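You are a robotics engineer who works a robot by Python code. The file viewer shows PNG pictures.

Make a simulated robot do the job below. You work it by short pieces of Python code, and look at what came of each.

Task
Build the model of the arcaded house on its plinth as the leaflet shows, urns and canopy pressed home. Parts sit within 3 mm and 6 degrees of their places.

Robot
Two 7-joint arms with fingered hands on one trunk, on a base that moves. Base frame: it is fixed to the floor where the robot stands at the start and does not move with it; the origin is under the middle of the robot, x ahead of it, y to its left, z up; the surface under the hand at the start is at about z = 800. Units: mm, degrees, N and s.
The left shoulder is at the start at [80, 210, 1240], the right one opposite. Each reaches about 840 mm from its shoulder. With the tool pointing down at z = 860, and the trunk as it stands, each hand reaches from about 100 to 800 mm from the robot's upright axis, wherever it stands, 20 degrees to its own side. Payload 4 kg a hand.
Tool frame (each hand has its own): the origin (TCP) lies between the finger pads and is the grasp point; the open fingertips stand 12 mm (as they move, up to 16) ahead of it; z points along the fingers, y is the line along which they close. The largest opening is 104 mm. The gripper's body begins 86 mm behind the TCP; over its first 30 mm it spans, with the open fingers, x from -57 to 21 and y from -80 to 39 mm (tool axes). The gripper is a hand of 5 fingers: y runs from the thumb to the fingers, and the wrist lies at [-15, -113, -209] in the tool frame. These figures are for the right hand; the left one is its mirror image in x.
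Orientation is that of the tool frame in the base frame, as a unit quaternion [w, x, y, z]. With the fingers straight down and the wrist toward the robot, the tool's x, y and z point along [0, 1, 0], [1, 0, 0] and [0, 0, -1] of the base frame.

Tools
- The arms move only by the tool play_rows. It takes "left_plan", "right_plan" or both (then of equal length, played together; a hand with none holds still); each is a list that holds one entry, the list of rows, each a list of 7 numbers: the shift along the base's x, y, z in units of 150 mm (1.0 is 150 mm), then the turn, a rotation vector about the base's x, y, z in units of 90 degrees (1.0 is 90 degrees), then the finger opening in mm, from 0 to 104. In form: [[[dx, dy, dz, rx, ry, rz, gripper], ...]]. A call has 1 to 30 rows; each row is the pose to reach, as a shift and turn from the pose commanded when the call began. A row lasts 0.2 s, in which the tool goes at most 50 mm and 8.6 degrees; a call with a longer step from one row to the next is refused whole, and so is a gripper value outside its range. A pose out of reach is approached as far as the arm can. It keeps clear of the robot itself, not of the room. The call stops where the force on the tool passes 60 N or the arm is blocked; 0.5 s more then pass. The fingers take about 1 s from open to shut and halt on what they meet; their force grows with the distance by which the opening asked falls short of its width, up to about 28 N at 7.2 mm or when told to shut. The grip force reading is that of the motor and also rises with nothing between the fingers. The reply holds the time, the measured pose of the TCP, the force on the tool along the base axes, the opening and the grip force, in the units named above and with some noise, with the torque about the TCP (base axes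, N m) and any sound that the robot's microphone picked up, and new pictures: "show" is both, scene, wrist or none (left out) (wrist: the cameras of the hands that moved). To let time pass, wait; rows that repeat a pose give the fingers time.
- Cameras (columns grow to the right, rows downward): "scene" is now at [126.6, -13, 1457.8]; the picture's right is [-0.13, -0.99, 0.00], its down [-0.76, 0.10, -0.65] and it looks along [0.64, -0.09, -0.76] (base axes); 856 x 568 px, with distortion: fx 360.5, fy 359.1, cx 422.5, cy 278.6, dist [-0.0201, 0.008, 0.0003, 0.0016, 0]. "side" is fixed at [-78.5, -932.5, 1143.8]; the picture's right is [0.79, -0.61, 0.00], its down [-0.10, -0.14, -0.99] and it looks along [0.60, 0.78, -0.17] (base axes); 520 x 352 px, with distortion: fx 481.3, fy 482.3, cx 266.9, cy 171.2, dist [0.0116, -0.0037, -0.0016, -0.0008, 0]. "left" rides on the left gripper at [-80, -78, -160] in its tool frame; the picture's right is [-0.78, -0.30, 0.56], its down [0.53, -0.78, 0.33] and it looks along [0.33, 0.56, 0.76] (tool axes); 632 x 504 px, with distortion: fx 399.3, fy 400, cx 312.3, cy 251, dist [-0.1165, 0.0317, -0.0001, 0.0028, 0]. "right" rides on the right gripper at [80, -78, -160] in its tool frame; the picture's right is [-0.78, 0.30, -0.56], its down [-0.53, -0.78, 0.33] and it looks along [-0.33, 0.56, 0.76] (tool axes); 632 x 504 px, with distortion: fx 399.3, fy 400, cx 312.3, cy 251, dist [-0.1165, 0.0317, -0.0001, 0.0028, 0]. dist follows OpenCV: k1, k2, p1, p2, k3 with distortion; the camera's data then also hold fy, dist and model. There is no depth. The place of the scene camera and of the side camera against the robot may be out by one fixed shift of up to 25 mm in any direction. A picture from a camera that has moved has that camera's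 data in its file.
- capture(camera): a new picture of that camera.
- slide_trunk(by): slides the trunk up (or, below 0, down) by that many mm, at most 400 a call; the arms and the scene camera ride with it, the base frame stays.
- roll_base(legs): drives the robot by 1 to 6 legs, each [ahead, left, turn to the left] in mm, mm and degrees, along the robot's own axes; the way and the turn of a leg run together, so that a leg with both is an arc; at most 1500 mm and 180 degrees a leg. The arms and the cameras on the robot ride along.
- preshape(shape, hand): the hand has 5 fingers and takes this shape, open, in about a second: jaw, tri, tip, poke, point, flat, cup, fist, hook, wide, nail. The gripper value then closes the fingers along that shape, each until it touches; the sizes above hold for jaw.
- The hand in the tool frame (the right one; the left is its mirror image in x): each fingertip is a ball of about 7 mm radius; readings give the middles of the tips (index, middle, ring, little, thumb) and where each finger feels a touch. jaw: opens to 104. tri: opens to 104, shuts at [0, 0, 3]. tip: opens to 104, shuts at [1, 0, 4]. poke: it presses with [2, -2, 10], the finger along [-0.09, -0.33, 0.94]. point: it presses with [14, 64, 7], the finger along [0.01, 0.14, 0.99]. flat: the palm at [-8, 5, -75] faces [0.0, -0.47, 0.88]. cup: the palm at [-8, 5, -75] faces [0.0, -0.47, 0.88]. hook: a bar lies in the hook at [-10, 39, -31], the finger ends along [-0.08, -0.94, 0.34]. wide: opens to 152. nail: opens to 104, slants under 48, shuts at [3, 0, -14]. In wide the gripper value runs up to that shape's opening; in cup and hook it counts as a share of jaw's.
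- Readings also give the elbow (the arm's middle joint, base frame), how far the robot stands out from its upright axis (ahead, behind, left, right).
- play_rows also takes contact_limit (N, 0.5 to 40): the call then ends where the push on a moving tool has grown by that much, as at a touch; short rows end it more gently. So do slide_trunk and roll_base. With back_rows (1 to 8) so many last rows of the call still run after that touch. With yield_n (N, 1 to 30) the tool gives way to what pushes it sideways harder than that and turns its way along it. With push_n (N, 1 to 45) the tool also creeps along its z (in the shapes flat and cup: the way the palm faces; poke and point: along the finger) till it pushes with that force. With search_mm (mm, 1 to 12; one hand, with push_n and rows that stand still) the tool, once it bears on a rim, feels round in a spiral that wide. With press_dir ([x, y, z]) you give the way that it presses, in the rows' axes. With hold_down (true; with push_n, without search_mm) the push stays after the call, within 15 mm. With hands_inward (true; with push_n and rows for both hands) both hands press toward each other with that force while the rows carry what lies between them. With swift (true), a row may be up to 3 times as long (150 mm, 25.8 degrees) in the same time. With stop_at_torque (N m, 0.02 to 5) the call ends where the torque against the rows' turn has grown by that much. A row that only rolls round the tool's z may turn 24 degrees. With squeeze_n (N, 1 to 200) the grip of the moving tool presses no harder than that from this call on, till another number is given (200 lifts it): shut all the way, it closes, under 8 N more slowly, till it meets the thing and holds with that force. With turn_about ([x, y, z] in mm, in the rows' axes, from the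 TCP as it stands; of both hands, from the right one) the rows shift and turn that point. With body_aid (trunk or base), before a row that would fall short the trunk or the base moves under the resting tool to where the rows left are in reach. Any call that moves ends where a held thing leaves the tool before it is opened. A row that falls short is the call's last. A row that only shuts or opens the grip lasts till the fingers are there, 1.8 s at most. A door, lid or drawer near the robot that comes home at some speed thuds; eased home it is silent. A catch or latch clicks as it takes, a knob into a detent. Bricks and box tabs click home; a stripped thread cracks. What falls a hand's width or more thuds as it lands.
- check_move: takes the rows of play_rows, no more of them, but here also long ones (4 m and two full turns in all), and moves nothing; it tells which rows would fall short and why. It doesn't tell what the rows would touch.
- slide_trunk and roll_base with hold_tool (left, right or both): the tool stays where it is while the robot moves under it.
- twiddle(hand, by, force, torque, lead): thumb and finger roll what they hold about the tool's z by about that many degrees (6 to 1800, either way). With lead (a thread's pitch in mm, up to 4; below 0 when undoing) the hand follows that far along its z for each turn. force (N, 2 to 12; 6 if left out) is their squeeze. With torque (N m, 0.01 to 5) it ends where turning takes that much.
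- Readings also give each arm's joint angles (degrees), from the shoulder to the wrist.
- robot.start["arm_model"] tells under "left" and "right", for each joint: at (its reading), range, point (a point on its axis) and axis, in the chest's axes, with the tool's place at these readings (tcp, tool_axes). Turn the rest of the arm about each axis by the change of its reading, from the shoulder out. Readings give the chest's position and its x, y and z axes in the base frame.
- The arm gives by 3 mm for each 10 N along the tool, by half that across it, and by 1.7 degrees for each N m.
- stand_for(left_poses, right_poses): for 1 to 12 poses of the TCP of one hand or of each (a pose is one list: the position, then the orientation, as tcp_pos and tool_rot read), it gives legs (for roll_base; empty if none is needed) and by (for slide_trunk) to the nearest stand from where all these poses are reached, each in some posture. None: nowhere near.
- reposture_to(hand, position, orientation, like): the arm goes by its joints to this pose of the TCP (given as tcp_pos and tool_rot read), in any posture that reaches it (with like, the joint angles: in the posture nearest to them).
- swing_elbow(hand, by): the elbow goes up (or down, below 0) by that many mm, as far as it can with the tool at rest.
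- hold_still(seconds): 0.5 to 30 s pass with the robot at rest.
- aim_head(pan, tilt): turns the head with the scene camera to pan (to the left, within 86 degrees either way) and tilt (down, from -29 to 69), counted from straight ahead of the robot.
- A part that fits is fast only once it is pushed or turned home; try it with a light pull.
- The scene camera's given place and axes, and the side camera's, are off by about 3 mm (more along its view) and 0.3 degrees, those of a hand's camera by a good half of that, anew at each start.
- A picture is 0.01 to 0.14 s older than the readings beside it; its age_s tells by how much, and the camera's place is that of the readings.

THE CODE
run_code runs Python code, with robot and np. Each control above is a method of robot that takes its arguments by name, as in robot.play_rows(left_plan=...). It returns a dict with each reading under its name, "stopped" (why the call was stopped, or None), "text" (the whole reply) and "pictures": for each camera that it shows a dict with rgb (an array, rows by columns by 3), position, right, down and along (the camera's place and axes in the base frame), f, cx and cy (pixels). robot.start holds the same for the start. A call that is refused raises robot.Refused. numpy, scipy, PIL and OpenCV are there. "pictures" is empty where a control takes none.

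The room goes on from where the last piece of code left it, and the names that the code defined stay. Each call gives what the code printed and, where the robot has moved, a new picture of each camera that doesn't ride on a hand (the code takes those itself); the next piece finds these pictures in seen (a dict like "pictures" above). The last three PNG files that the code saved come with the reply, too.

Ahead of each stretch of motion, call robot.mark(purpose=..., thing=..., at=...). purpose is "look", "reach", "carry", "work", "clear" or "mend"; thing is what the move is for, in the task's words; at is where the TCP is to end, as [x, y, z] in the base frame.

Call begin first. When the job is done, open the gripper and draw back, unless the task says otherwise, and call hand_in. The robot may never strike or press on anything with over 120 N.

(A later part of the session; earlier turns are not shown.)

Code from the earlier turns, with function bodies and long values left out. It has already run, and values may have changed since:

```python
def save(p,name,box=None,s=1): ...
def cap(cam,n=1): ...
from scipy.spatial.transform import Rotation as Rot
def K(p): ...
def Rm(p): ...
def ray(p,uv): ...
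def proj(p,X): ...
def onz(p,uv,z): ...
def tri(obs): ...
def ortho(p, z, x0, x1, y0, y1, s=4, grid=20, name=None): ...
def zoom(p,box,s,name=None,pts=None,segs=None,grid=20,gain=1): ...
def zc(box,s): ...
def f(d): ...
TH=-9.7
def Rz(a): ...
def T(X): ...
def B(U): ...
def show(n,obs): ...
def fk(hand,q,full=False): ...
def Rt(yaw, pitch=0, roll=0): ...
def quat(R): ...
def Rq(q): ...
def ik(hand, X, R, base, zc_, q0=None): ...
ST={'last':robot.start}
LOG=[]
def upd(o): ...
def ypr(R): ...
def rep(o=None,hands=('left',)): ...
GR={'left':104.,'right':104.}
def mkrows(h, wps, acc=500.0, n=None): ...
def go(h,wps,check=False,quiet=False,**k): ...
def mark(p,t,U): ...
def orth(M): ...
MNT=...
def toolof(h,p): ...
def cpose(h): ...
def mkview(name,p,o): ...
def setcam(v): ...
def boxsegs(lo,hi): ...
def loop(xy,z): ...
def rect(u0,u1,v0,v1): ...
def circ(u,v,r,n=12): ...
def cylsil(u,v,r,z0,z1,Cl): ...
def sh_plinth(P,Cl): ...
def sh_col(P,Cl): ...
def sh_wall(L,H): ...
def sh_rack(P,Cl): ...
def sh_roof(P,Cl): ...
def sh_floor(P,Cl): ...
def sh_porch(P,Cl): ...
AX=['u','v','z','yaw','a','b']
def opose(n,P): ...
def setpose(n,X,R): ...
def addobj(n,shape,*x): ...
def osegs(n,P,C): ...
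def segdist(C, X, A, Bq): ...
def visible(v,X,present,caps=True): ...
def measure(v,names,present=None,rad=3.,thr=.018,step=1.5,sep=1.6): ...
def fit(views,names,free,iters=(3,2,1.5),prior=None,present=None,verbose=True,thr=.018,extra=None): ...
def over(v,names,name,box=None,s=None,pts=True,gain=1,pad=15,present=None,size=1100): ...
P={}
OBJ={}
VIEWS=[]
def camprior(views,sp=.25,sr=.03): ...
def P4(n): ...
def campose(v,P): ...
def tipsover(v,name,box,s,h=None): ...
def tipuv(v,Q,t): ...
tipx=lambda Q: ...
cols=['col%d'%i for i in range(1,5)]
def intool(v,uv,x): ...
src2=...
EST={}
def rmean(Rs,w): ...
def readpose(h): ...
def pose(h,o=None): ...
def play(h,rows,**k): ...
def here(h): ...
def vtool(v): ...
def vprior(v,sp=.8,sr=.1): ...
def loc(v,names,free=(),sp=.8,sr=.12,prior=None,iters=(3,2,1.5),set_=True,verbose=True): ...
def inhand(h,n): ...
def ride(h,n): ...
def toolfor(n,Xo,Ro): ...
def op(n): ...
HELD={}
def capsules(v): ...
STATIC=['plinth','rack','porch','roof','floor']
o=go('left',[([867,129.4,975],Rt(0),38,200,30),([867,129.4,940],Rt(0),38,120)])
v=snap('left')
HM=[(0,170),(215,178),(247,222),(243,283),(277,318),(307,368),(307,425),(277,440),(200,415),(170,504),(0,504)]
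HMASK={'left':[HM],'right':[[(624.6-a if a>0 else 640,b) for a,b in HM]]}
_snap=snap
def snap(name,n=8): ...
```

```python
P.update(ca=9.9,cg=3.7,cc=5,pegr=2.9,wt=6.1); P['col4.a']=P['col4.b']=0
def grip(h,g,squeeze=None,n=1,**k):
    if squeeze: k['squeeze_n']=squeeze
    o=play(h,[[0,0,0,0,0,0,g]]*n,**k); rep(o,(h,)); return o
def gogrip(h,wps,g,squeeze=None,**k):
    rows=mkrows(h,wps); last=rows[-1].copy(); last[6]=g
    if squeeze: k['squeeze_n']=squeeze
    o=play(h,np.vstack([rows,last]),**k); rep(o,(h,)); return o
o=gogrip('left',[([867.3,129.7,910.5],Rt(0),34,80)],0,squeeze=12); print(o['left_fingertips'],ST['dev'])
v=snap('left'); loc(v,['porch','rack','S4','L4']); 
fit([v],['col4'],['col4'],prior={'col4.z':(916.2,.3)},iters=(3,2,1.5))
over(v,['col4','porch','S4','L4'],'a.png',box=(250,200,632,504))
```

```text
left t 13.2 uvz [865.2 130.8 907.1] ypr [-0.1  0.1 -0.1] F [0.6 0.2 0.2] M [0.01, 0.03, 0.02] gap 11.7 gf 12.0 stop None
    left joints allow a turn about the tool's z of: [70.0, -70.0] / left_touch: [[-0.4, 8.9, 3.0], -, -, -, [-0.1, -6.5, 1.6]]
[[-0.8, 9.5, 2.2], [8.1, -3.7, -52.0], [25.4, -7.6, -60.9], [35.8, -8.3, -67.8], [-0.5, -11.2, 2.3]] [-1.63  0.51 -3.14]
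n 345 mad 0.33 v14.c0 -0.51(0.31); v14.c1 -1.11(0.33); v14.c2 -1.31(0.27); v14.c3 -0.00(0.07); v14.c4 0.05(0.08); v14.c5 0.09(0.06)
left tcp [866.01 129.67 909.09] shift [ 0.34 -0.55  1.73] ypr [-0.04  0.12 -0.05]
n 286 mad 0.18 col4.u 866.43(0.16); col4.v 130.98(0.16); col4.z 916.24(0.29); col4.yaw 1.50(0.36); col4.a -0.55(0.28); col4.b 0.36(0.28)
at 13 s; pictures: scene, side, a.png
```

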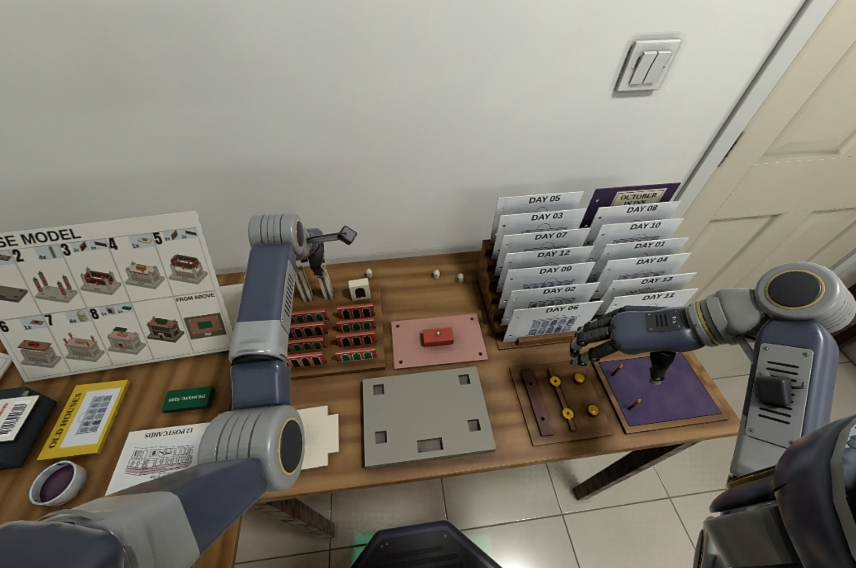

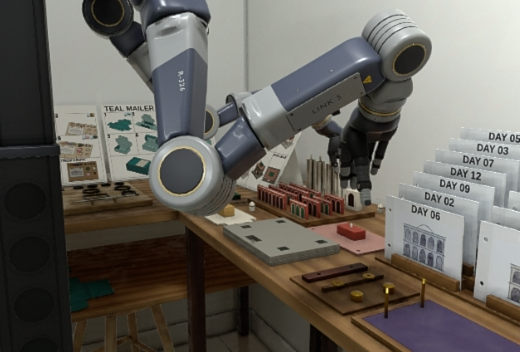

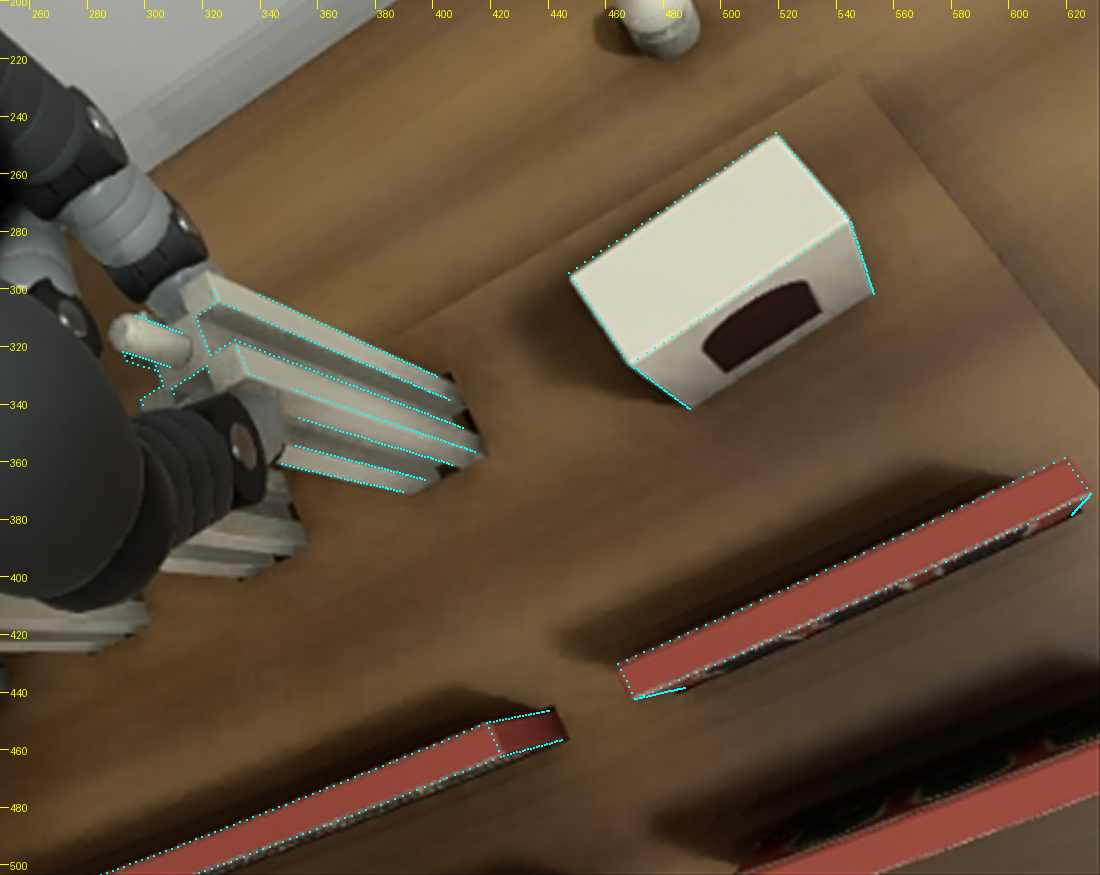

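```python
HELD['col4']=inhand('left','col4'); print(HELD['col4'])
def _snap(name,n=8):
    p=cap(name,n); raw=dict(p)
    if name in MNT:
        X,R=readpose(name); p['position']=X+R@MNT[name][0]; p['right'],p['down'],p['along']=MNT[name][1]@R.T
    v=mkview(name,p,ST['last']); v['id']='v%d'%len(VIEWS); VIEWS.append(v); c=np.zeros(6)
    if name in MNT and name in EST:
        X,R=EST[name]; C=T(X+R@MNT[name][0]); Rc=MNT[name][1]@R.T@Rz(TH)
        c=np.r_[v['R0']@(C-v['C0']),np.degrees(Rot.from_matrix(Rc@v['R0'].T).as_rotvec())]; v['raw']=v['tcp'].copy()
    for i in range(6): P[v['id']+'.c%d'%i]=float(c[i])
    if name in MNT: v['tcp'],v['Rt']=vtool(v)
    v['present']=list(OBJ); return setcam(v)
def vprior(v,sp=.8,sr=.1): return {v['id']+'.c%d'%i:(None,sp if i<3 else sr) for i in range(6)}
def sock(i,j):
    X,R=opose('plinth',P); return X+R@np.array([45.*i,85.*j,0])
def RZ(a): return Rz(a)
X0,R0=here('left')
S=sock(1,-1); Xt,Rt_=toolfor('col4',S+[0,0,112+7],Rz(P['plinth.yaw'])); print(S,Xt,ypr(Rt_))
mark('carry','column',Xt-[0,0,17])
o=go('left',[(X0+[0,0,16],R0,0,45,5),(X0+[0,0,82],R0,0,160,35),([Xt[0],Xt[1],985],Rt_,0,210,40),(Xt,Rt_,0,100)]); print(ST['dev'],o['left_fingertips'])
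ride('left','col4')
v=snap('left'); w=snap('right')
over(v,['col4','plinth','roof'],'a.png',box=(250,200,632,504)); over(w,['col4','plinth'],'b.png',box=(130,0,420,230))
```

```text
(array([ 1.31,  0.43, -7.16]), array([[ 0.03,  1.  , -0.01],
       [ 1.  , -0.03, -0.01],
       [-0.01, -0.01, -1.  ]]))
[ 616.15 -144.61  819.31] [ 615.62 -145.96  931.17] [-1.73 -0.43 -0.42]
left t 16.9 uvz [ 617.9 -144.8  930.8] ypr [-1.6 -0.3 -0.6] F [ 0.6 -0.4 -0.7] M [-0.01, 0.01, 0.02] gap 10.6 gf 12.4 stop None
    left joints allow a turn about the tool's z of: [180.0, -110.0] / left_touch: [[-1.0, 8.9, 2.9], -, -, -, [-0.2, -6.7, 1.7]]
[ 1.9   1.31 -1.16] [[-1.7, 10.4, 2.5], [7.5, -2.7, -58.0], [24.8, -4.2, -66.0], [37.4, -4.9, -71.1], [0.0, -9.8, 2.3]]
at 17 s; pictures: scene, side, a.png, b.png
```

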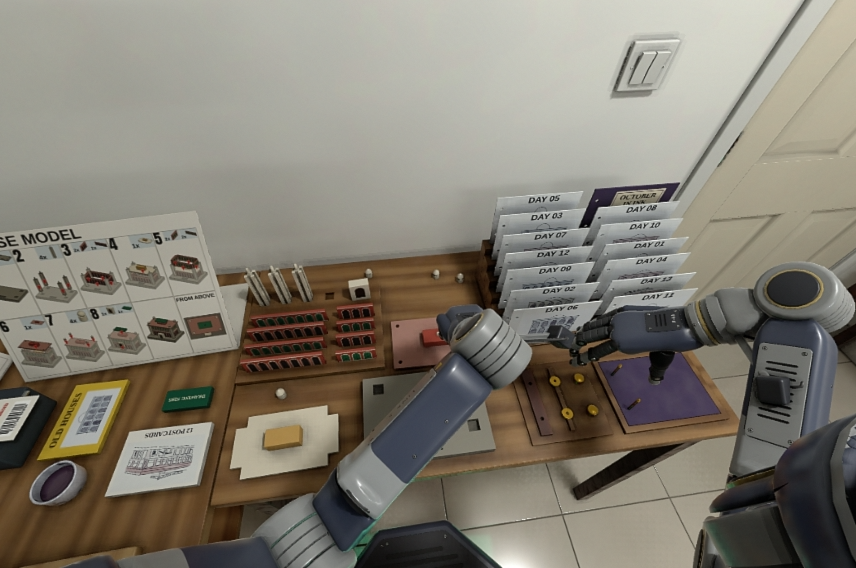

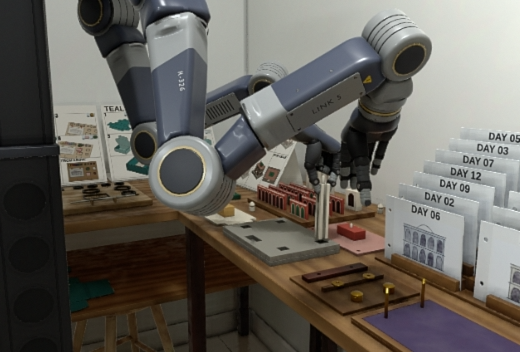

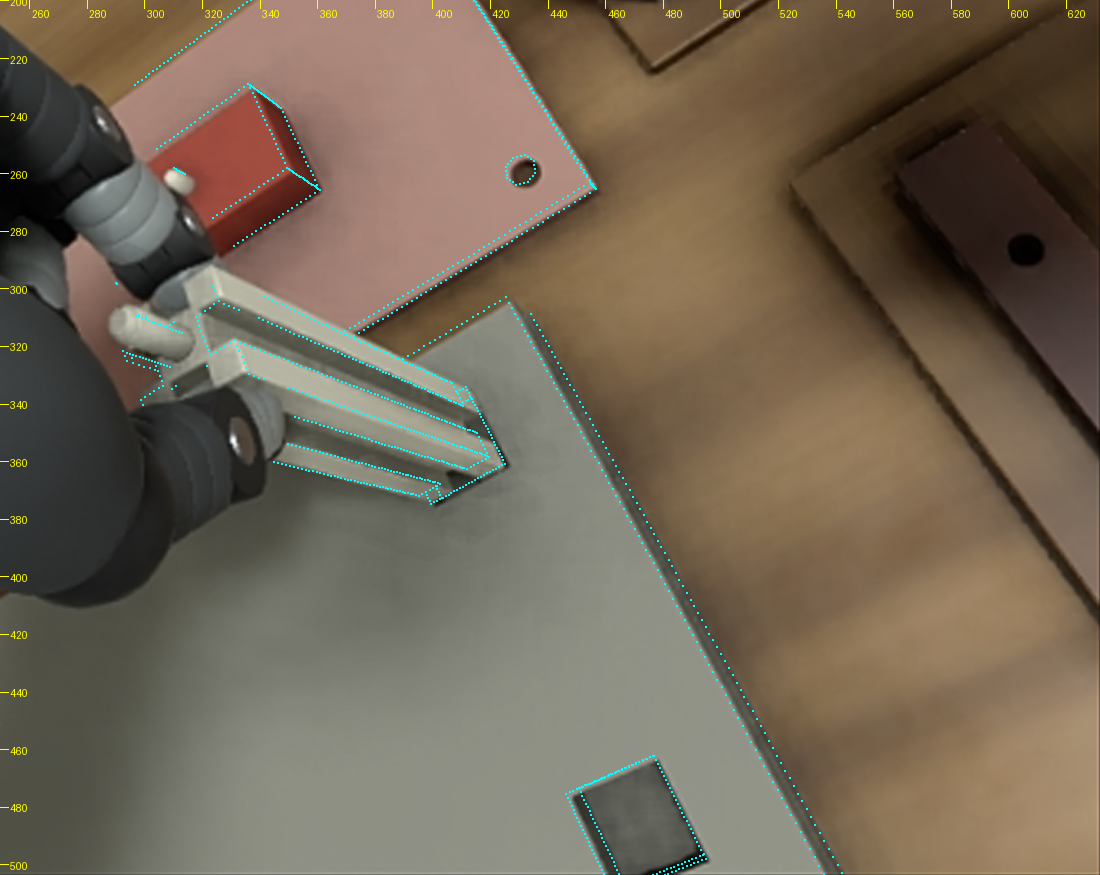

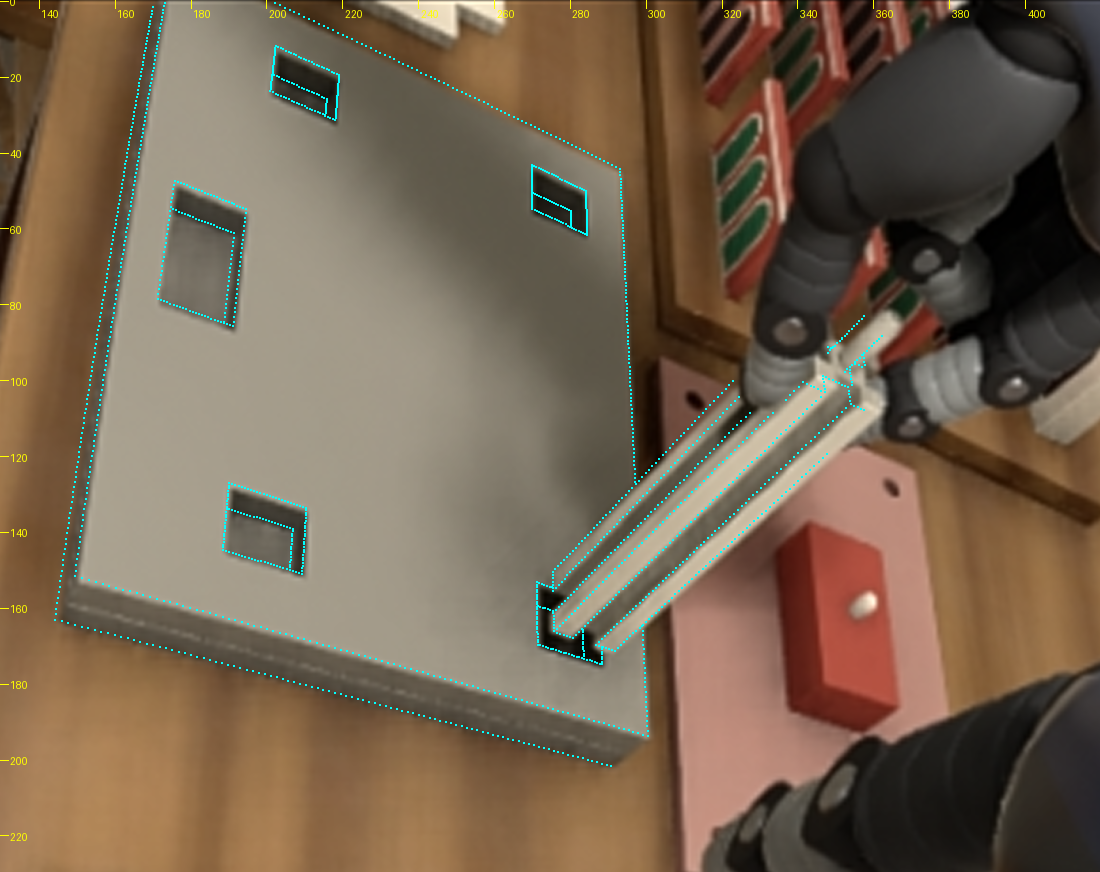

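```python
def locs(views,names,free=(),prior=None,iters=(3,2,1.5),sp=.8,sr=.12,verbose=True):
    pr={}
    for v in views: pr.update(vprior(v,sp,sr) if v['name'] in MNT else vprior(v,1.5,.15))
    fr=list(pr)+list(free); pr.update(prior or {})
    sd=fit(views,names,fr,iters=iters,prior=pr,verbose=False)
    if verbose: print('; '.join('%s %.2f(%.2f)'%(k,P[k],sd[k]) for k in sd if k[0]!='v'),'| n',[len(v['ms']) for v in views],'mad',[round(float(np.median([abs(m[4]) for m in v['ms']])),2) if v['ms'] else None for v in views])
    for v in views:
        if v['name'] in MNT:
            t0=v['tcp']; v['tcp'],v['Rt']=vtool(v); EST[v['name']]=(B(v['tcp']),Rz(TH)@v['Rt'])
            if verbose: print('  ',v['name'],'tcp',v['tcp'],'shift',v['tcp']-t0,'vs raw',v['tcp']-v['raw'],'ypr',ypr(Rz(TH)@v['Rt']))
locs([v,w],['plinth','roof'],free=['pl_h','rf_t'],iters=(4,3,2,1.5)); ride('left','col4')
locs([v,w],['plinth','roof','col4'],free=['col4','cH'],iters=(3,2.5,2,1.5))
def bottom(n,H): X,R=opose(n,P); return X-R[:,2]*H
print('bottom-socket',bottom('col4',P['cH'])-sock(1,-1)); print(inhand('left','col4')[0])
over(v,['col4','plinth','roof'],'a.png',box=(280,260,480,400)); over(w,['col4','plinth'],'b.png',box=(250,70,400,200))
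```

```text
pl_h 19.66(0.30); rf_t 6.26(0.33) | n [366, 664] mad [0.15, 0.11]
   left tcp [ 617.45 -144.83  931.4 ] shift [0.88 0.47 0.81] vs raw [-0.07 -0.18  1.39] ypr [-1.58 -0.34 -0.56]
   right tcp [ 533.76 -353.29  975.35] shift [-0.67  0.32  0.47] vs raw [-0.86  0.52  0.67] ypr [65.26  0.41 -0.16]
col4.u 617.95(0.30); col4.v -144.69(0.33); col4.z 940.83(0.49); col4.yaw -4.30(0.24); col4.a 1.41(0.23); col4.b -0.80(0.28); cH 107.07(1.33) | n [717, 949] mad [0.15, 0.12]
   left tcp [ 617.29 -144.7   931.98] shift [-0.16  0.13  0.57] vs raw [-0.23 -0.05  1.96] ypr [-1.55 -0.39 -0.67]
   right tcp [ 533.78 -353.47  975.5 ] shift [ 0.02 -0.18  0.15] vs raw [-0.84  0.33  0.82] ypr [65.25  0.4  -0.14]
bottom-socket [-0.94 -1.37 14.49]
[-0.08  0.6  -8.86]
at 17 s; pictures: a.png, b.png
```

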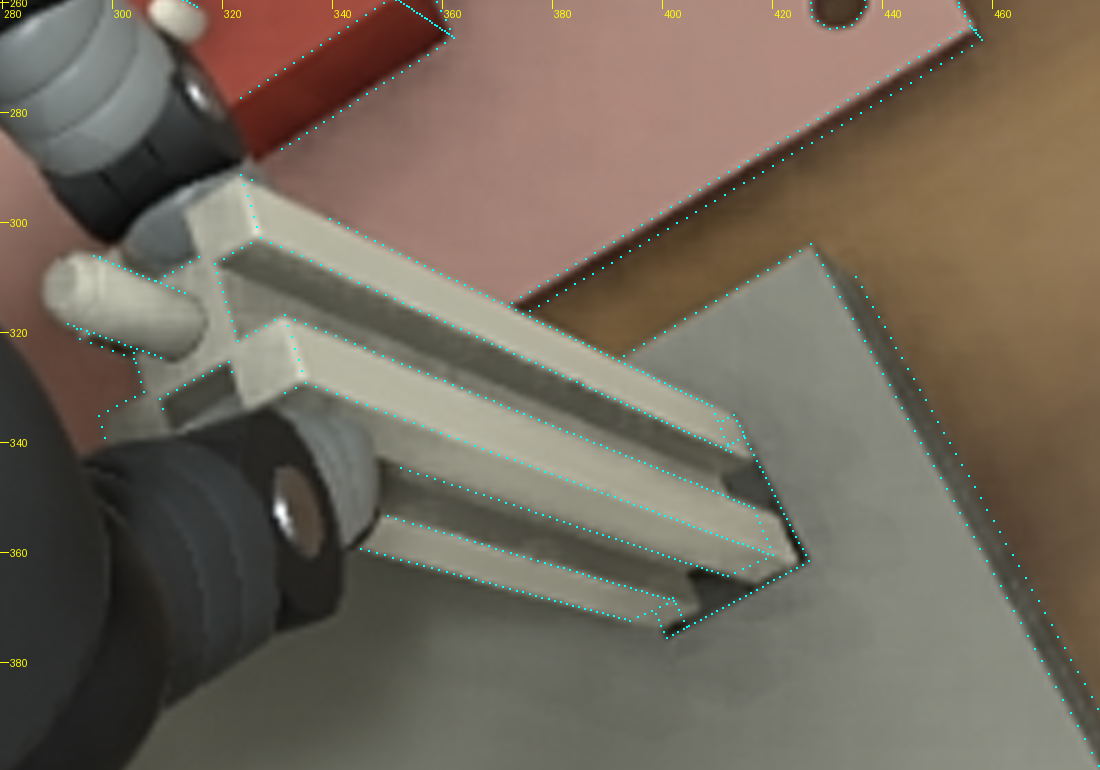

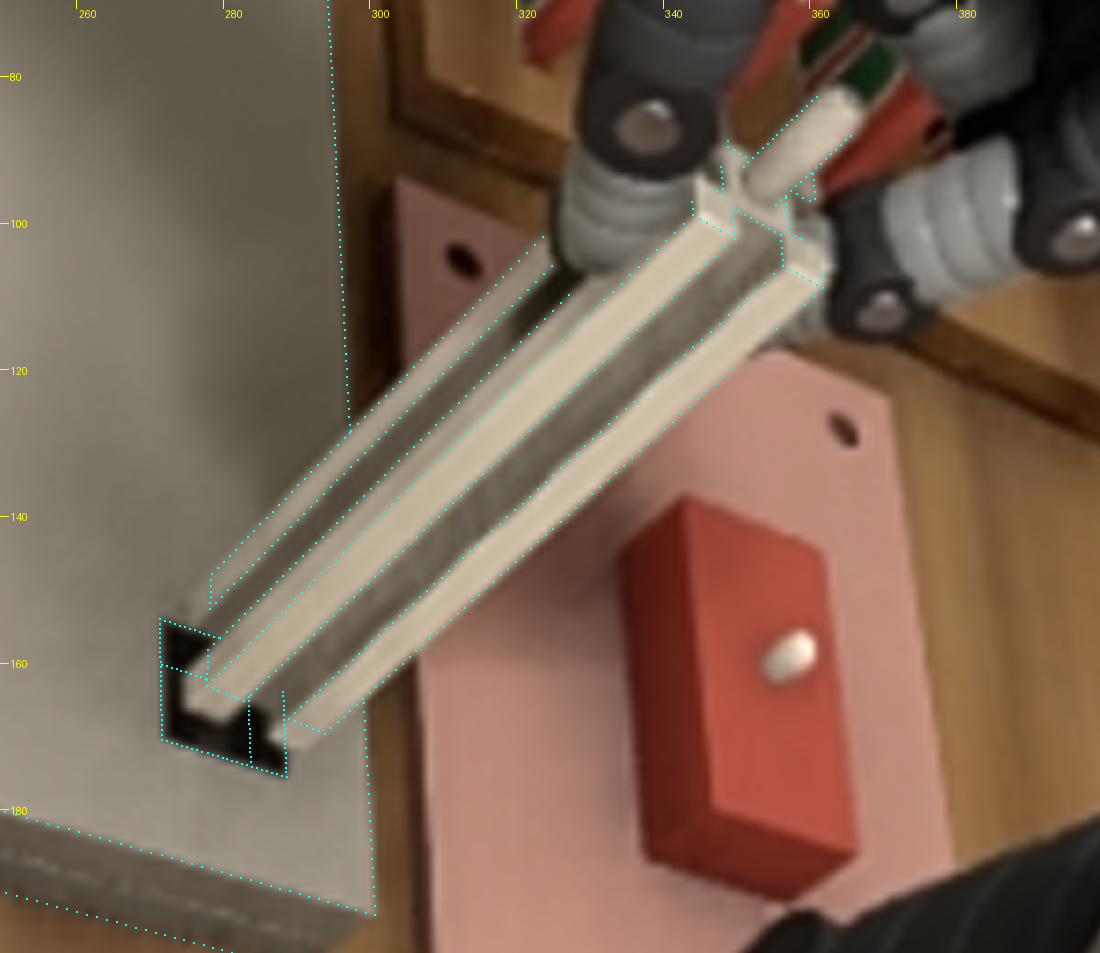

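```python
P['cH']=115
locs([v,w],['plinth','roof','col4'],free=['col4','cH'],iters=(2,1.5,1.2))
print('bottom-socket',bottom('col4',P['cH'])-sock(1,-1)); print(inhand('left','col4')[0])
over(v,['col4','plinth','roof'],'a.png',box=(370,310,450,390)); over(w,['col4','plinth'],'b.png',box=(255,130,320,190))
```

```text
col4.u 618.26(0.32); col4.v -144.34(0.35); col4.z 940.47(0.55); col4.yaw -4.37(0.26); col4.a 1.74(0.24); col4.b -1.22(0.29); cH 112.48(1.05) | n [690, 940] mad [0.14, 0.12]
   left tcp [ 617.36 -144.59  932.13] shift [0.07 0.11 0.15] vs raw [-0.17  0.06  2.11] ypr [-1.54 -0.43 -0.74]
   right tcp [ 533.77 -353.47  975.54] shift [-0.01 -0.    0.03] vs raw [-0.85  0.33  0.85] ypr [65.25  0.4  -0.13]
bottom-socket [-1.48 -1.85  8.76]
[ 0.16  0.83 -8.36]
at 17 s; pictures: a.png, b.png
```

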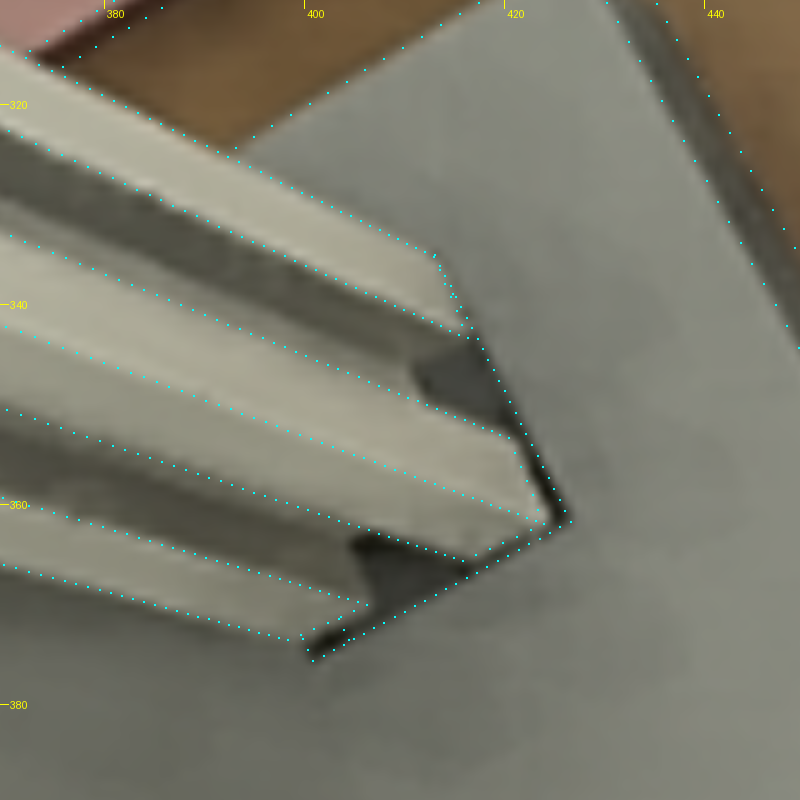

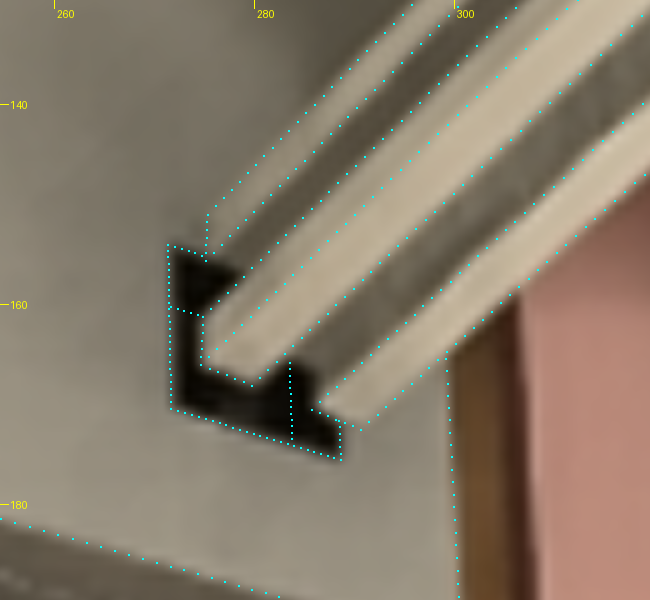

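```python
print([(x['id'],x['name']) for x in VIEWS])
for i,k in ((13,0),(14,1)):
    x=VIEWS[i]; X0_=x['C0']-(x['R0'].T@MNT['left'][1])@MNT['left'][0]; d=LOG[k][3]-X0_; x['C0']=x['C0']+d
    for j,c in enumerate(x['R0']@d): P[x['id']+'.c%d'%j]-=float(c)
    x['mask']=HMASK['left']
for x in VIEWS:
    for j in range(6): P.setdefault(x['id']+'.c%d'%j,0.)
    if x['name'] in HMASK and 'mask' not in x: x['mask']=HMASK[x['name']]
BV=[VIEWS[i] for i in (0,1,2,3,4,5,6,7,12,13,14,15,16)]
for x in BV[:-2]: x['present']=[n for n in OBJ if n!='col4']
for x in BV[:-2]: x['present']+=['colR']
addobj('colR',sh_col,866.9,129.4,916.2,0)
VIEWS[14]['present']=[n for n in OBJ if n not in('col4','colR')]
nm=['plinth','roof','floor','porch','rack','col1','col2','col3','colR']
pr=camprior(BV,.6,.07)
P['cH']=112
sd=fit(BV,nm,sum([P4(n) for n in nm],[])+['g0.u','g0.v','g0.yaw','ca','cg','sh','rf_t','rf_u','rf_v','po_u','po_v','rk_u','rb_h']+list(pr),iters=(2,1.5),prior=pr,extra=tipx,verbose=False)
print('; '.join('%s %.2f(%.2f)'%(k,P[k],sd[k]) for k in sd if k[0]!='v'))
for x in BV: print(x['id'],x['name'],np.array([P[x['id']+'.c%d'%j] for j in range(6)]))
print(tipx(P))
```

```text
[('v0', 'left'), ('v1', 'right'), ('v2', 'right'), ('v3', 'left'), ('v4', 'right'), ('v5', 'scene'), ('v6', 'scene'), ('v7', 'side'), ('v8', 'left'), ('v9', 'right'), ('v10', 'scene'), ('v11', 'side'), ('v12', 'left'), ('v13', 'left'), ('v14', 'left'), ('v15', 'left'), ('v16', 'right')]
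plinth.u 571.13(0.39); plinth.v -59.74(0.37); plinth.z 818.92(0.50); plinth.yaw -0.09(0.05); roof.u 720.88(0.40); roof.v -108.35(0.36); roof.z 804.87(0.52); roof.yaw -0.80(0.07); floor.u 546.25(0.47); floor.v 197.89(0.39); floor.z 804.57(0.52); floor.yaw 1.96(0.09); porch.u 855.73(0.43); porch.v 54.93(0.39); porch.z 864.60(0.55); porch.yaw 4.61(0.15); rack.u 666.50(0.41); rack.v 10.28(0.37); rack.z 812.93(0.52); rack.yaw -0.06(0.06); col1.u 867.07(0.56); col1.v 279.97(0.46); col1.z 915.43(0.66); col1.yaw 0.62(0.51); col2.u 866.99(0.52); col2.v 229.99(0.43); col2.z 915.43(0.63); col2.yaw 0.57(0.44); col3.u 866.92(0.48); col3.v 179.96(0.42); col3.z 915.48(0.60); col3.yaw 0.39(0.45); colR.u 866.63(0.45); colR.v 129.83(0.41); colR.z 915.80(0.58); colR.yaw 0.15(0.29); g0.u 0.24(0.46); g0.v 0.46(0.50); g0.yaw 0.06(0.05); ca 9.77(0.02); cg 3.59(0.03); sh 10.52(0.03); rf_t 5.86(0.20); rf_u 58.85(0.07); rf_v 98.80(0.08); po_u 9.83(0.03); po_v 21.72(0.04); rk_u 222.25(0.29); rb_h 19.71(0.12); right.c0 -0.80(0.29); right.c1 1.06(0.32); right.c2 2.23(0.56); right.c3 -0.01(0.05); right.c4 0.03(0.05); right.c5 -0.15(0.05); side.c0 -10.11(1.65); side.c1 11.49(1.37); side.c2 -0.66(1.86); side.c3 0.16(0.08); side.c4 -0.10(0.10); side.c5 0.04(0.09); left.c0 -1.10(0.31); left.c1 -0.59(0.30); left.c2 -1.17(0.56); left.c3 0.19(0.05); left.c4 0.02(0.06); left.c5 -0.01(0.05); scene.c0 -0.35(1.18); scene.c1 14.97(1.16); scene.c2 4.85(0.75); scene.c3 -0.05(0.09); scene.c4 -0.12(0.09); scene.c5 0.03(0.07)
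v0 left [-0.43  0.34 -0.43  0.02  0.02 -0.01]
v1 right [ 0.49 -0.37  0.37 -0.03 -0.06  0.05]
v2 right [-0.39  0.34  0.14  0.03  0.02 -0.04]
v3 left [-0.43  0.74  0.62  0.04  0.05 -0.06]
v4 right [-0.56  0.99  0.64  0.06  0.05  0.03]
v5 scene [-0.17  0.05 -0.1   0.    0.01 -0.03]
v6 scene [ 0.17 -0.05  0.1  -0.01 -0.02  0.03]
v7 side [ 0.    0.    0.    0.01 -0.01  0.  ]
v12 left [ 0.21 -0.25  0.39  0.    0.01  0.09]
v13 left [-0.01 -0.04 -0.35  0.03 -0.03 -0.05]
v14 left [-0.34 -0.51  0.13 -0.03  0.02  0.01]
v15 left [-0.47 -0.15 -0.87 -0.02  0.01  0.02]
v16 right [-0.29 -0.32 -0.47 -0.03  0.04 -0.06]
[ 0.64  0.1   0.7  -0.01  0.78  0.41  0.02 -0.62  0.23 -0.8   0.64 -0.64  1.01  0.14 -0.61  0.39]
at 17 s; pictures: none, as the robot has not moved
```

```python
_mk=mkview
def mkview(name,p,o):
    v=_mk(name,p,o); v['lin']=p['rgb'].astype(np.float32)/255; return v
for x in VIEWS: x['lin']=x['rgb'].astype(np.float32)/255
sd=fit(BV,nm,sum([P4(n) for n in nm],[])+['g0.u','g0.v','g0.yaw','ca','cg','sh','rf_t','rf_u','rf_v','po_u','po_v','rk_u','rb_h']+list(pr),iters=(1.5,1.5),prior=pr,extra=tipx,verbose=False)
print('; '.join('%s %.2f(%.2f)'%(k,P[k],sd[k]) for k in sd if k[0]!='v'))
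del OBJ['colR']
for x in VIEWS:
    if 'present' in x: x['present']=[n for n in x['present'] if n in OBJ]
d=snap('side',16)
locs([v,w,d],['plinth','roof','col4'],free=['col4','cH'],iters=(2,1.5,1.2),sp=.3,sr=.05)
print('bottom-socket',bottom('col4',P['cH'])-sock(1,-1)); print(inhand('left','col4')[0])
over(d,['col4','plinth'],'a.png',box=(270,160,360,265))
```

```text
plinth.u 571.10(0.39); plinth.v -59.76(0.37); plinth.z 819.04(0.50); plinth.yaw -0.10(0.05); roof.u 720.76(0.40); roof.v -108.37(0.36); roof.z 804.96(0.52); roof.yaw -0.79(0.07); floor.u 546.22(0.47); floor.v 197.76(0.39); floor.z 804.67(0.52); floor.yaw 1.95(0.09); porch.u 855.60(0.43); porch.v 54.88(0.39); porch.z 864.66(0.55); porch.yaw 4.61(0.15); rack.u 666.39(0.41); rack.v 10.20(0.37); rack.z 813.04(0.52); rack.yaw -0.07(0.06); col1.u 866.89(0.56); col1.v 279.79(0.46); col1.z 915.34(0.66); col1.yaw 0.59(0.52); col2.u 866.82(0.52); col2.v 229.84(0.43); col2.z 915.37(0.62); col2.yaw 0.51(0.45); col3.u 866.77(0.48); col3.v 179.86(0.42); col3.z 915.46(0.60); col3.yaw 0.42(0.43); colR.u 866.46(0.45); colR.v 129.70(0.41); colR.z 915.80(0.58); colR.yaw -0.09(0.30); g0.u 0.35(0.46); g0.v 0.47(0.50); g0.yaw 0.05(0.05); ca 9.80(0.02); cg 3.49(0.03); sh 10.47(0.03); rf_t 5.52(0.18); rf_u 58.93(0.08); rf_v 98.87(0.08); po_u 9.87(0.03); po_v 21.78(0.04); rk_u 223.67(0.23); rb_h 19.65(0.12); right.c0 -0.68(0.29); right.c1 1.01(0.32); right.c2 2.20(0.56); right.c3 -0.00(0.05); right.c4 0.06(0.05); right.c5 -0.14(0.05); side.c0 -10.10(1.65); side.c1 11.28(1.38); side.c2 -0.00(1.87); side.c3 0.17(0.08); side.c4 -0.10(0.10); side.c5 0.04(0.09); left.c0 -1.17(0.31); left.c1 -0.61(0.29); left.c2 -1.09(0.56); left.c3 0.21(0.05); left.c4 -0.01(0.05); left.c5 0.00(0.05); scene.c0 -0.36(1.17); scene.c1 15.38(1.13); scene.c2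 5.14(0.75); scene.c3 -0.07(0.09); scene.c4 -0.13(0.09); scene.c5 0.04(0.07)
col4.u 617.60(0.24); col4.v -145.08(0.25); col4.z 941.10(0.40); col4.yaw -4.46(0.25); col4.a 1.93(0.19); col4.b -1.41(0.24); cH 112.22(0.82) | n [691, 959, 561] mad [0.13, 0.13, 0.13]
   left tcp [ 617.28 -144.64  931.25] shift [-0.07 -0.05 -0.88] vs raw [-0.24  0.01  1.24] ypr [-1.56 -0.35 -0.64]
   right tcp [ 533.96 -353.53  974.92] shift [ 0.19 -0.06 -0.62] vs raw [-0.66  0.28  0.23] ypr [65.26  0.4  -0.17]
bottom-socket [-2.34 -2.7   9.94]
[-0.55  0.27 -9.85]
at 17 s; pictures: a.png
```

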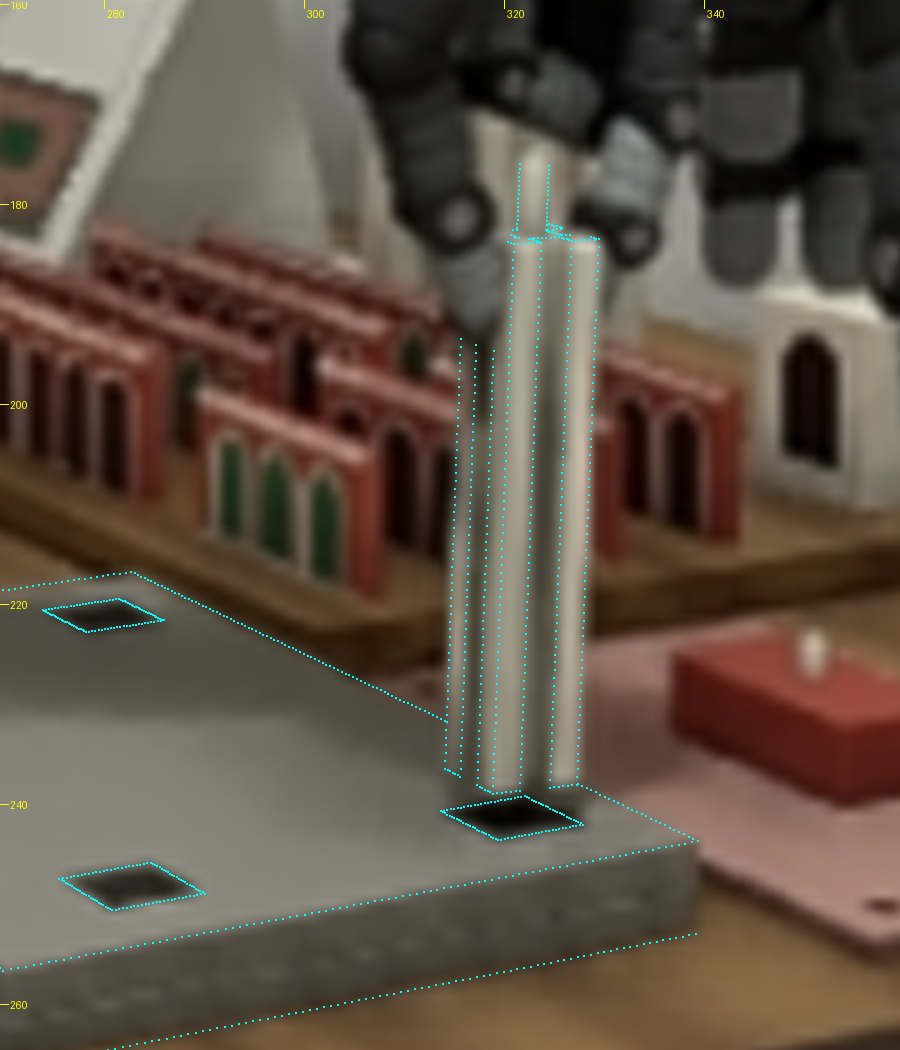

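```python
za=zc((370,310),10); zb=zc((255,130),10)
X,e=tri([(v,za(550,521)),(w,zb(203,367))]); print('corner - socket corner',X-sock(1,-1)-[-10,-10,0],e)
keep=dict(P)
for vv in ([v,w],[v,w,d]):
    P.update(keep)
    locs(vv,['plinth','col4'],free=['col4','cH','ca','cg'],iters=(1.5,1.2),sp=.3,sr=.05)
    print('bottom-socket',bottom('col4',P['cH'])-sock(1,-1),'inhand',inhand('left','col4')[0])
P.update(keep); P.update(ca=10,cg=3.5,cH=112)
locs([v,w],['plinth','col4'],free=['col4'],iters=(1.5,1.2),sp=.3,sr=.05)
print('bottom-socket',bottom('col4',P['cH'])-sock(1,-1),'inhand',inhand('left','col4')[0])
over(v,['col4','plinth'],'a.png',box=(280,280,440,390),s=9); over(w,['col4','plinth'],'b.png',box=(255,75,385,190),s=9)
```

```text
corner - socket corner [-2.29 -1.56  9.82] [array([-0. ,  0.1]), array([0., 0.])]
col4.u 617.64(0.28); col4.v -145.03(0.30); col4.z 940.99(0.47); col4.yaw -4.22(0.26); col4.a 1.97(0.20); col4.b -1.43(0.24); cH 112.19(0.87); ca 9.77(0.04); cg 3.67(0.05) | n [510, 766] mad [0.12, 0.11]
   left tcp [ 617.27 -144.62  931.31] shift [-0.01  0.02  0.06] vs raw [-0.25  0.03  1.3 ] ypr [-1.55 -0.35 -0.64]
   right tcp [ 533.95 -353.53  974.92] shift [-0.01 -0.01 -0.  ] vs raw [-0.67  0.27  0.23] ypr [65.26  0.4  -0.17]
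bottom-socket [-2.36 -2.7   9.85] inhand [-0.5   0.32 -9.67]
col4.u 617.58(0.27); col4.v -145.08(0.29); col4.z 941.09(0.46); col4.yaw -4.24(0.25); col4.a 1.94(0.19); col4.b -1.41(0.23); cH 112.22(0.82); ca 9.77(0.04); cg 3.67(0.05) | n [512, 765, 383] mad [0.11, 0.11, 0.12]
   left tcp [ 617.27 -144.62  931.31] shift [-0.  0. -0.] vs raw [-0.25  0.03  1.3 ] ypr [-1.55 -0.35 -0.64]
   right tcp [ 533.95 -353.53  974.92] shift [-0.    0.01  0.  ] vs raw [-0.67  0.28  0.24] ypr [65.26  0.4  -0.17]
bottom-socket [-2.37 -2.72  9.92] inhand [-0.56  0.26 -9.77]
col4.u 618.19(0.24); col4.v -144.44(0.26); col4.z 939.77(0.43); col4.yaw -4.60(0.26); col4.a 1.69(0.16); col4.b -1.14(0.18) | n [514, 763] mad [0.15, 0.14]
   left tcp [ 617.22 -144.56  931.36] shift [-0.05  0.06  0.05] vs raw [-0.3   0.09  1.34] ypr [-1.53 -0.34 -0.65]
   right tcp [ 533.96 -353.65  974.97] shift [ 0.01 -0.12  0.05] vs raw [-0.66  0.15  0.28] ypr [65.26  0.4  -0.16]
bottom-socket [-1.24 -1.55  8.8 ] inhand [ 0.06  0.91 -8.42]
at 17 s; pictures: a.png, b.png
```

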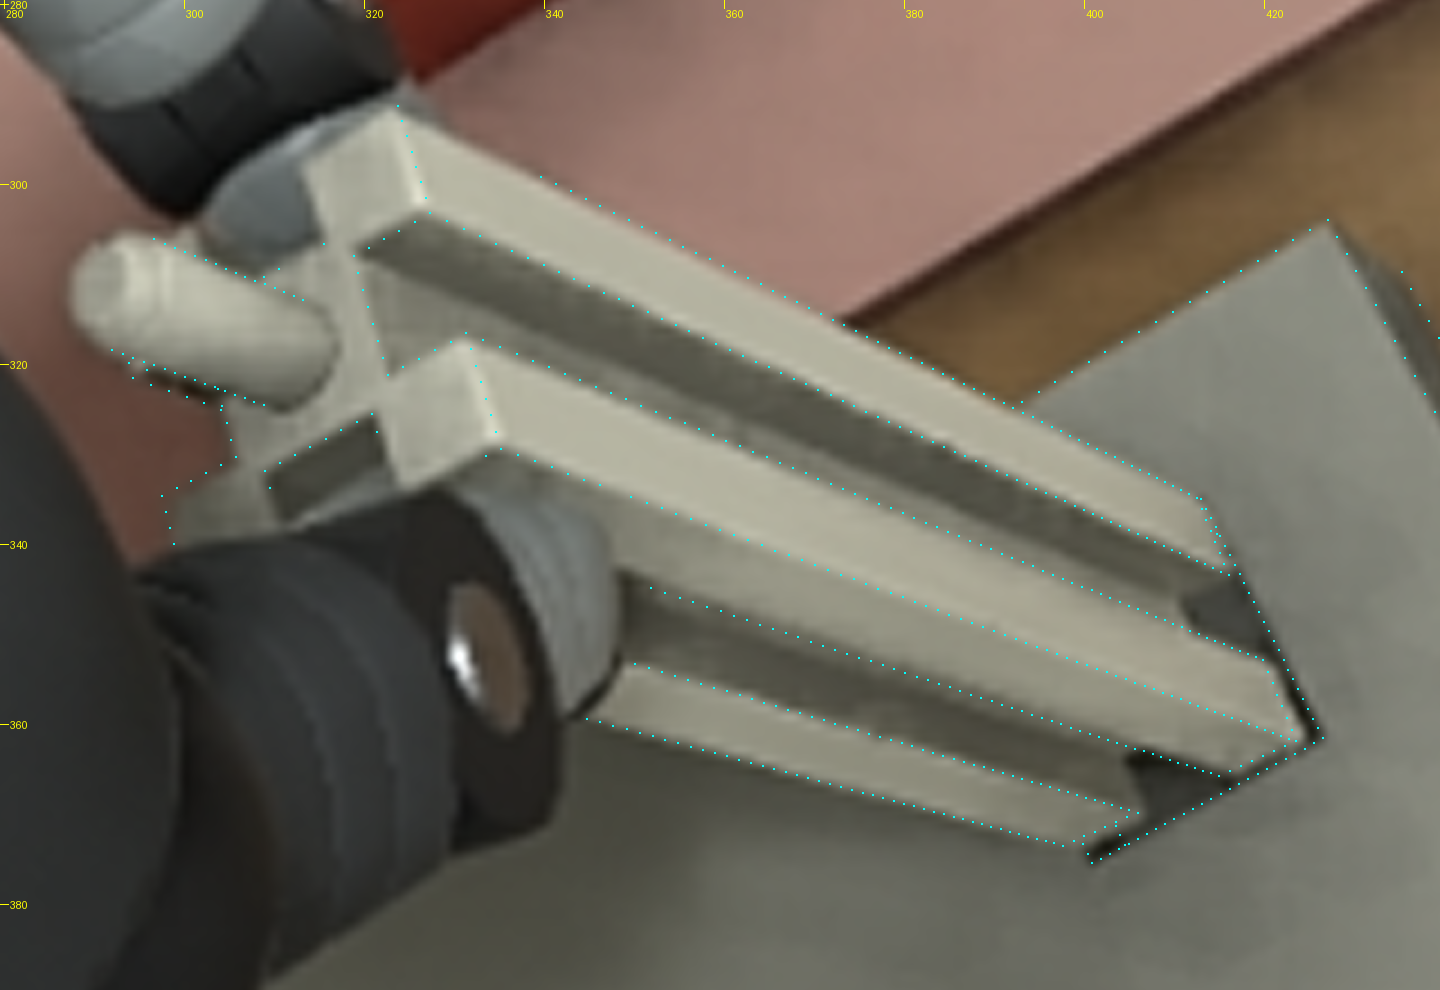

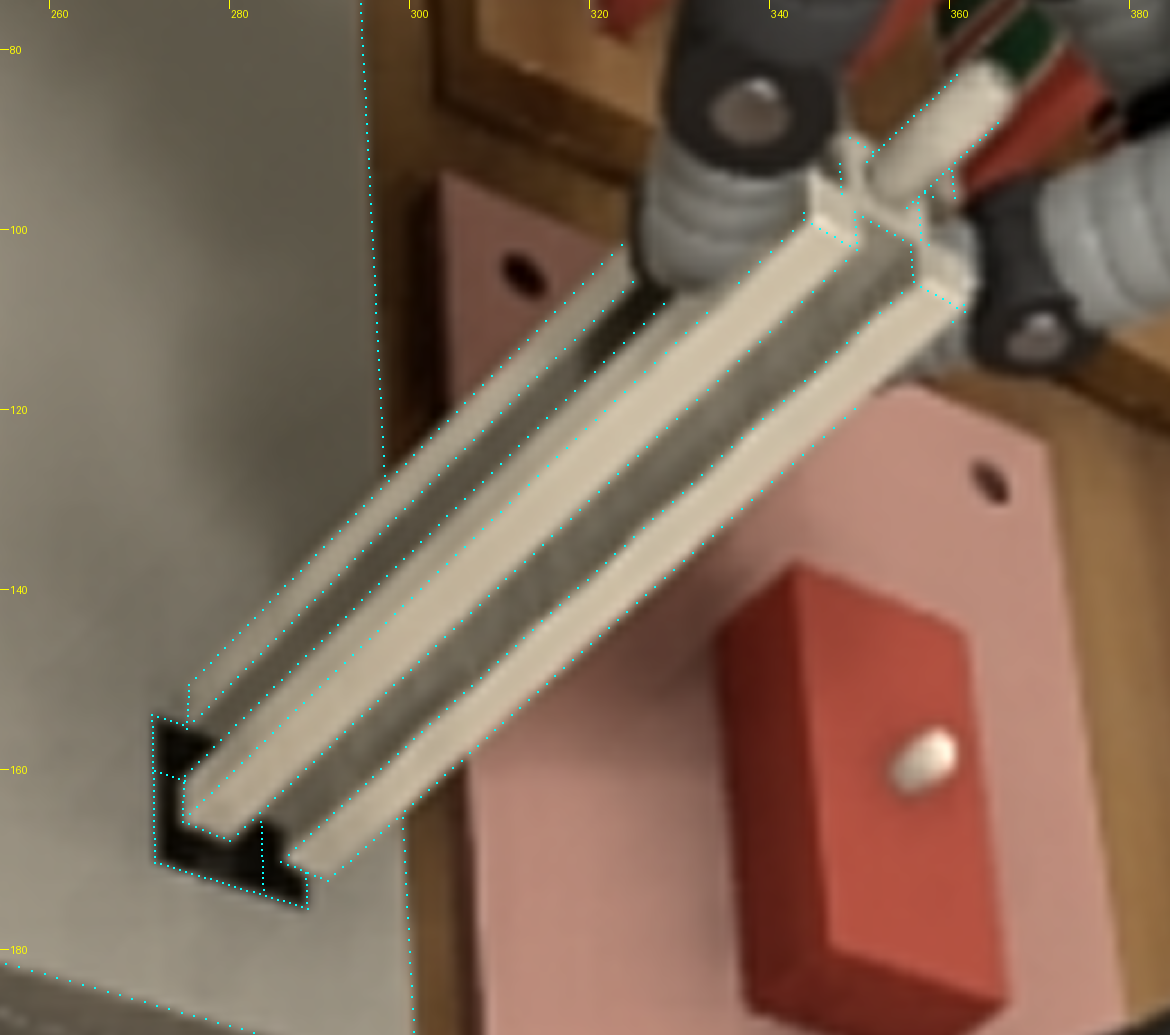

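```python
P.update(keep); P.update(ca=9.78,cg=3.62,cH=112)
locs([v,w],['plinth','col4'],free=['col4'],iters=(1.5,1.2),sp=.3,sr=.05)
print('bottom-socket',bottom('col4',P['cH'])-sock(1,-1),'inhand',inhand('left','col4')[0])
HELD['col4']=inhand('left','col4')
S=sock(1,-1); Xt,Rt_=toolfor('col4',S+[0,0,112+3.5],Rz(P['plinth.yaw'])); print(Xt,ypr(Rt_))
o=go('left',[(Xt,Rt_,0,35)]); print(ST['dev'],o['left_fingertips']); ride('left','col4')
v=snap('left'); w=snap('right')
locs([v,w],['plinth','roof'],iters=(2,1.5)); ride('left','col4')
locs([v,w],['plinth','roof','col4'],free=['col4'],iters=(2.5,2,1.5,1.2),sp=.3,sr=.05)
print('bottom-socket',bottom('col4',P['cH'])-sock(1,-1),'inhand',inhand('left','col4')[0])
over(v,['col4','plinth'],'a.png',box=(280,280,440,390),s=7); over(w,['col4','plinth'],'b.png',box=(255,75,385,190),s=7)
```

```text
col4.u 617.66(0.23); col4.v -145.01(0.24); col4.z 940.92(0.38); col4.yaw -4.30(0.25); col4.a 1.98(0.13); col4.b -1.46(0.16) | n [507, 764] mad [0.12, 0.11]
   left tcp [ 617.27 -144.62  931.31] shift [ 0.05 -0.06 -0.05] vs raw [-0.25  0.03  1.3 ] ypr [-1.55 -0.35 -0.64]
   right tcp [ 533.95 -353.53  974.91] shift [-0.01  0.12 -0.06] vs raw [-0.67  0.27  0.22] ypr [65.26  0.4  -0.16]
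bottom-socket [-2.37 -2.72  9.98] inhand [-0.49  0.33 -9.61]
[ 615.88 -144.23  924.93] [2.61 1.7  0.72]
left t 17.9 uvz [ 614.1 -145.9  925.2] ypr [2.5 1.3 0.7] F [ 0.1 -0.8 -0.2] M [0.05, -0.0, 0.01] gap 10.6 gf 12.0 stop None
    left joints allow a turn about the tool's z of: [190.0, -110.0] / left_touch: [[-1.2, 8.7, 3.0], -, -, -, [-0.2, -6.1, 2.8]]
[-1.8  -0.99  0.03] [[-1.7, 10.4, 2.5], [7.5, -2.7, -58.0], [24.8, -4.2, -66.0], [37.4, -4.9, -71.1], [0.0, -9.8, 2.3]]
 | n [259, 659] mad [0.78, 0.13]
   left tcp [ 615.15 -144.28  923.66] shift [-0.46  0.1  -1.27] vs raw [ 1.07  0.94 -1.3 ] ypr [2.57 1.5  0.72]
   right tcp [ 534.08 -353.5   974.92] shift [0.13 0.03 0.01] vs raw [-0.62  0.24  0.19] ypr [65.27  0.39 -0.16]
col4.u 614.89(0.28); col4.v -146.56(0.31); col4.z 933.70(0.51); col4.yaw 0.40(0.25); col4.a 0.04(0.27); col4.b 0.15(0.29) | n [683, 920] mad [0.16, 0.13]
   left tcp [ 614.98 -145.54  923.69] shift [-0.17 -1.26  0.03] vs raw [ 0.9  -0.31 -1.26] ypr [2.47 1.46 0.63]
   right tcp [ 534.08 -353.5   974.92] shift [-0.  0. -0.] vs raw [-0.62  0.24  0.19] ypr [65.27  0.39 -0.17]
bottom-socket [-1.15 -1.42  2.65] inhand [ -0.91   0.12 -10.01]
at 18 s; pictures: scene, side, a.png, b.png
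```

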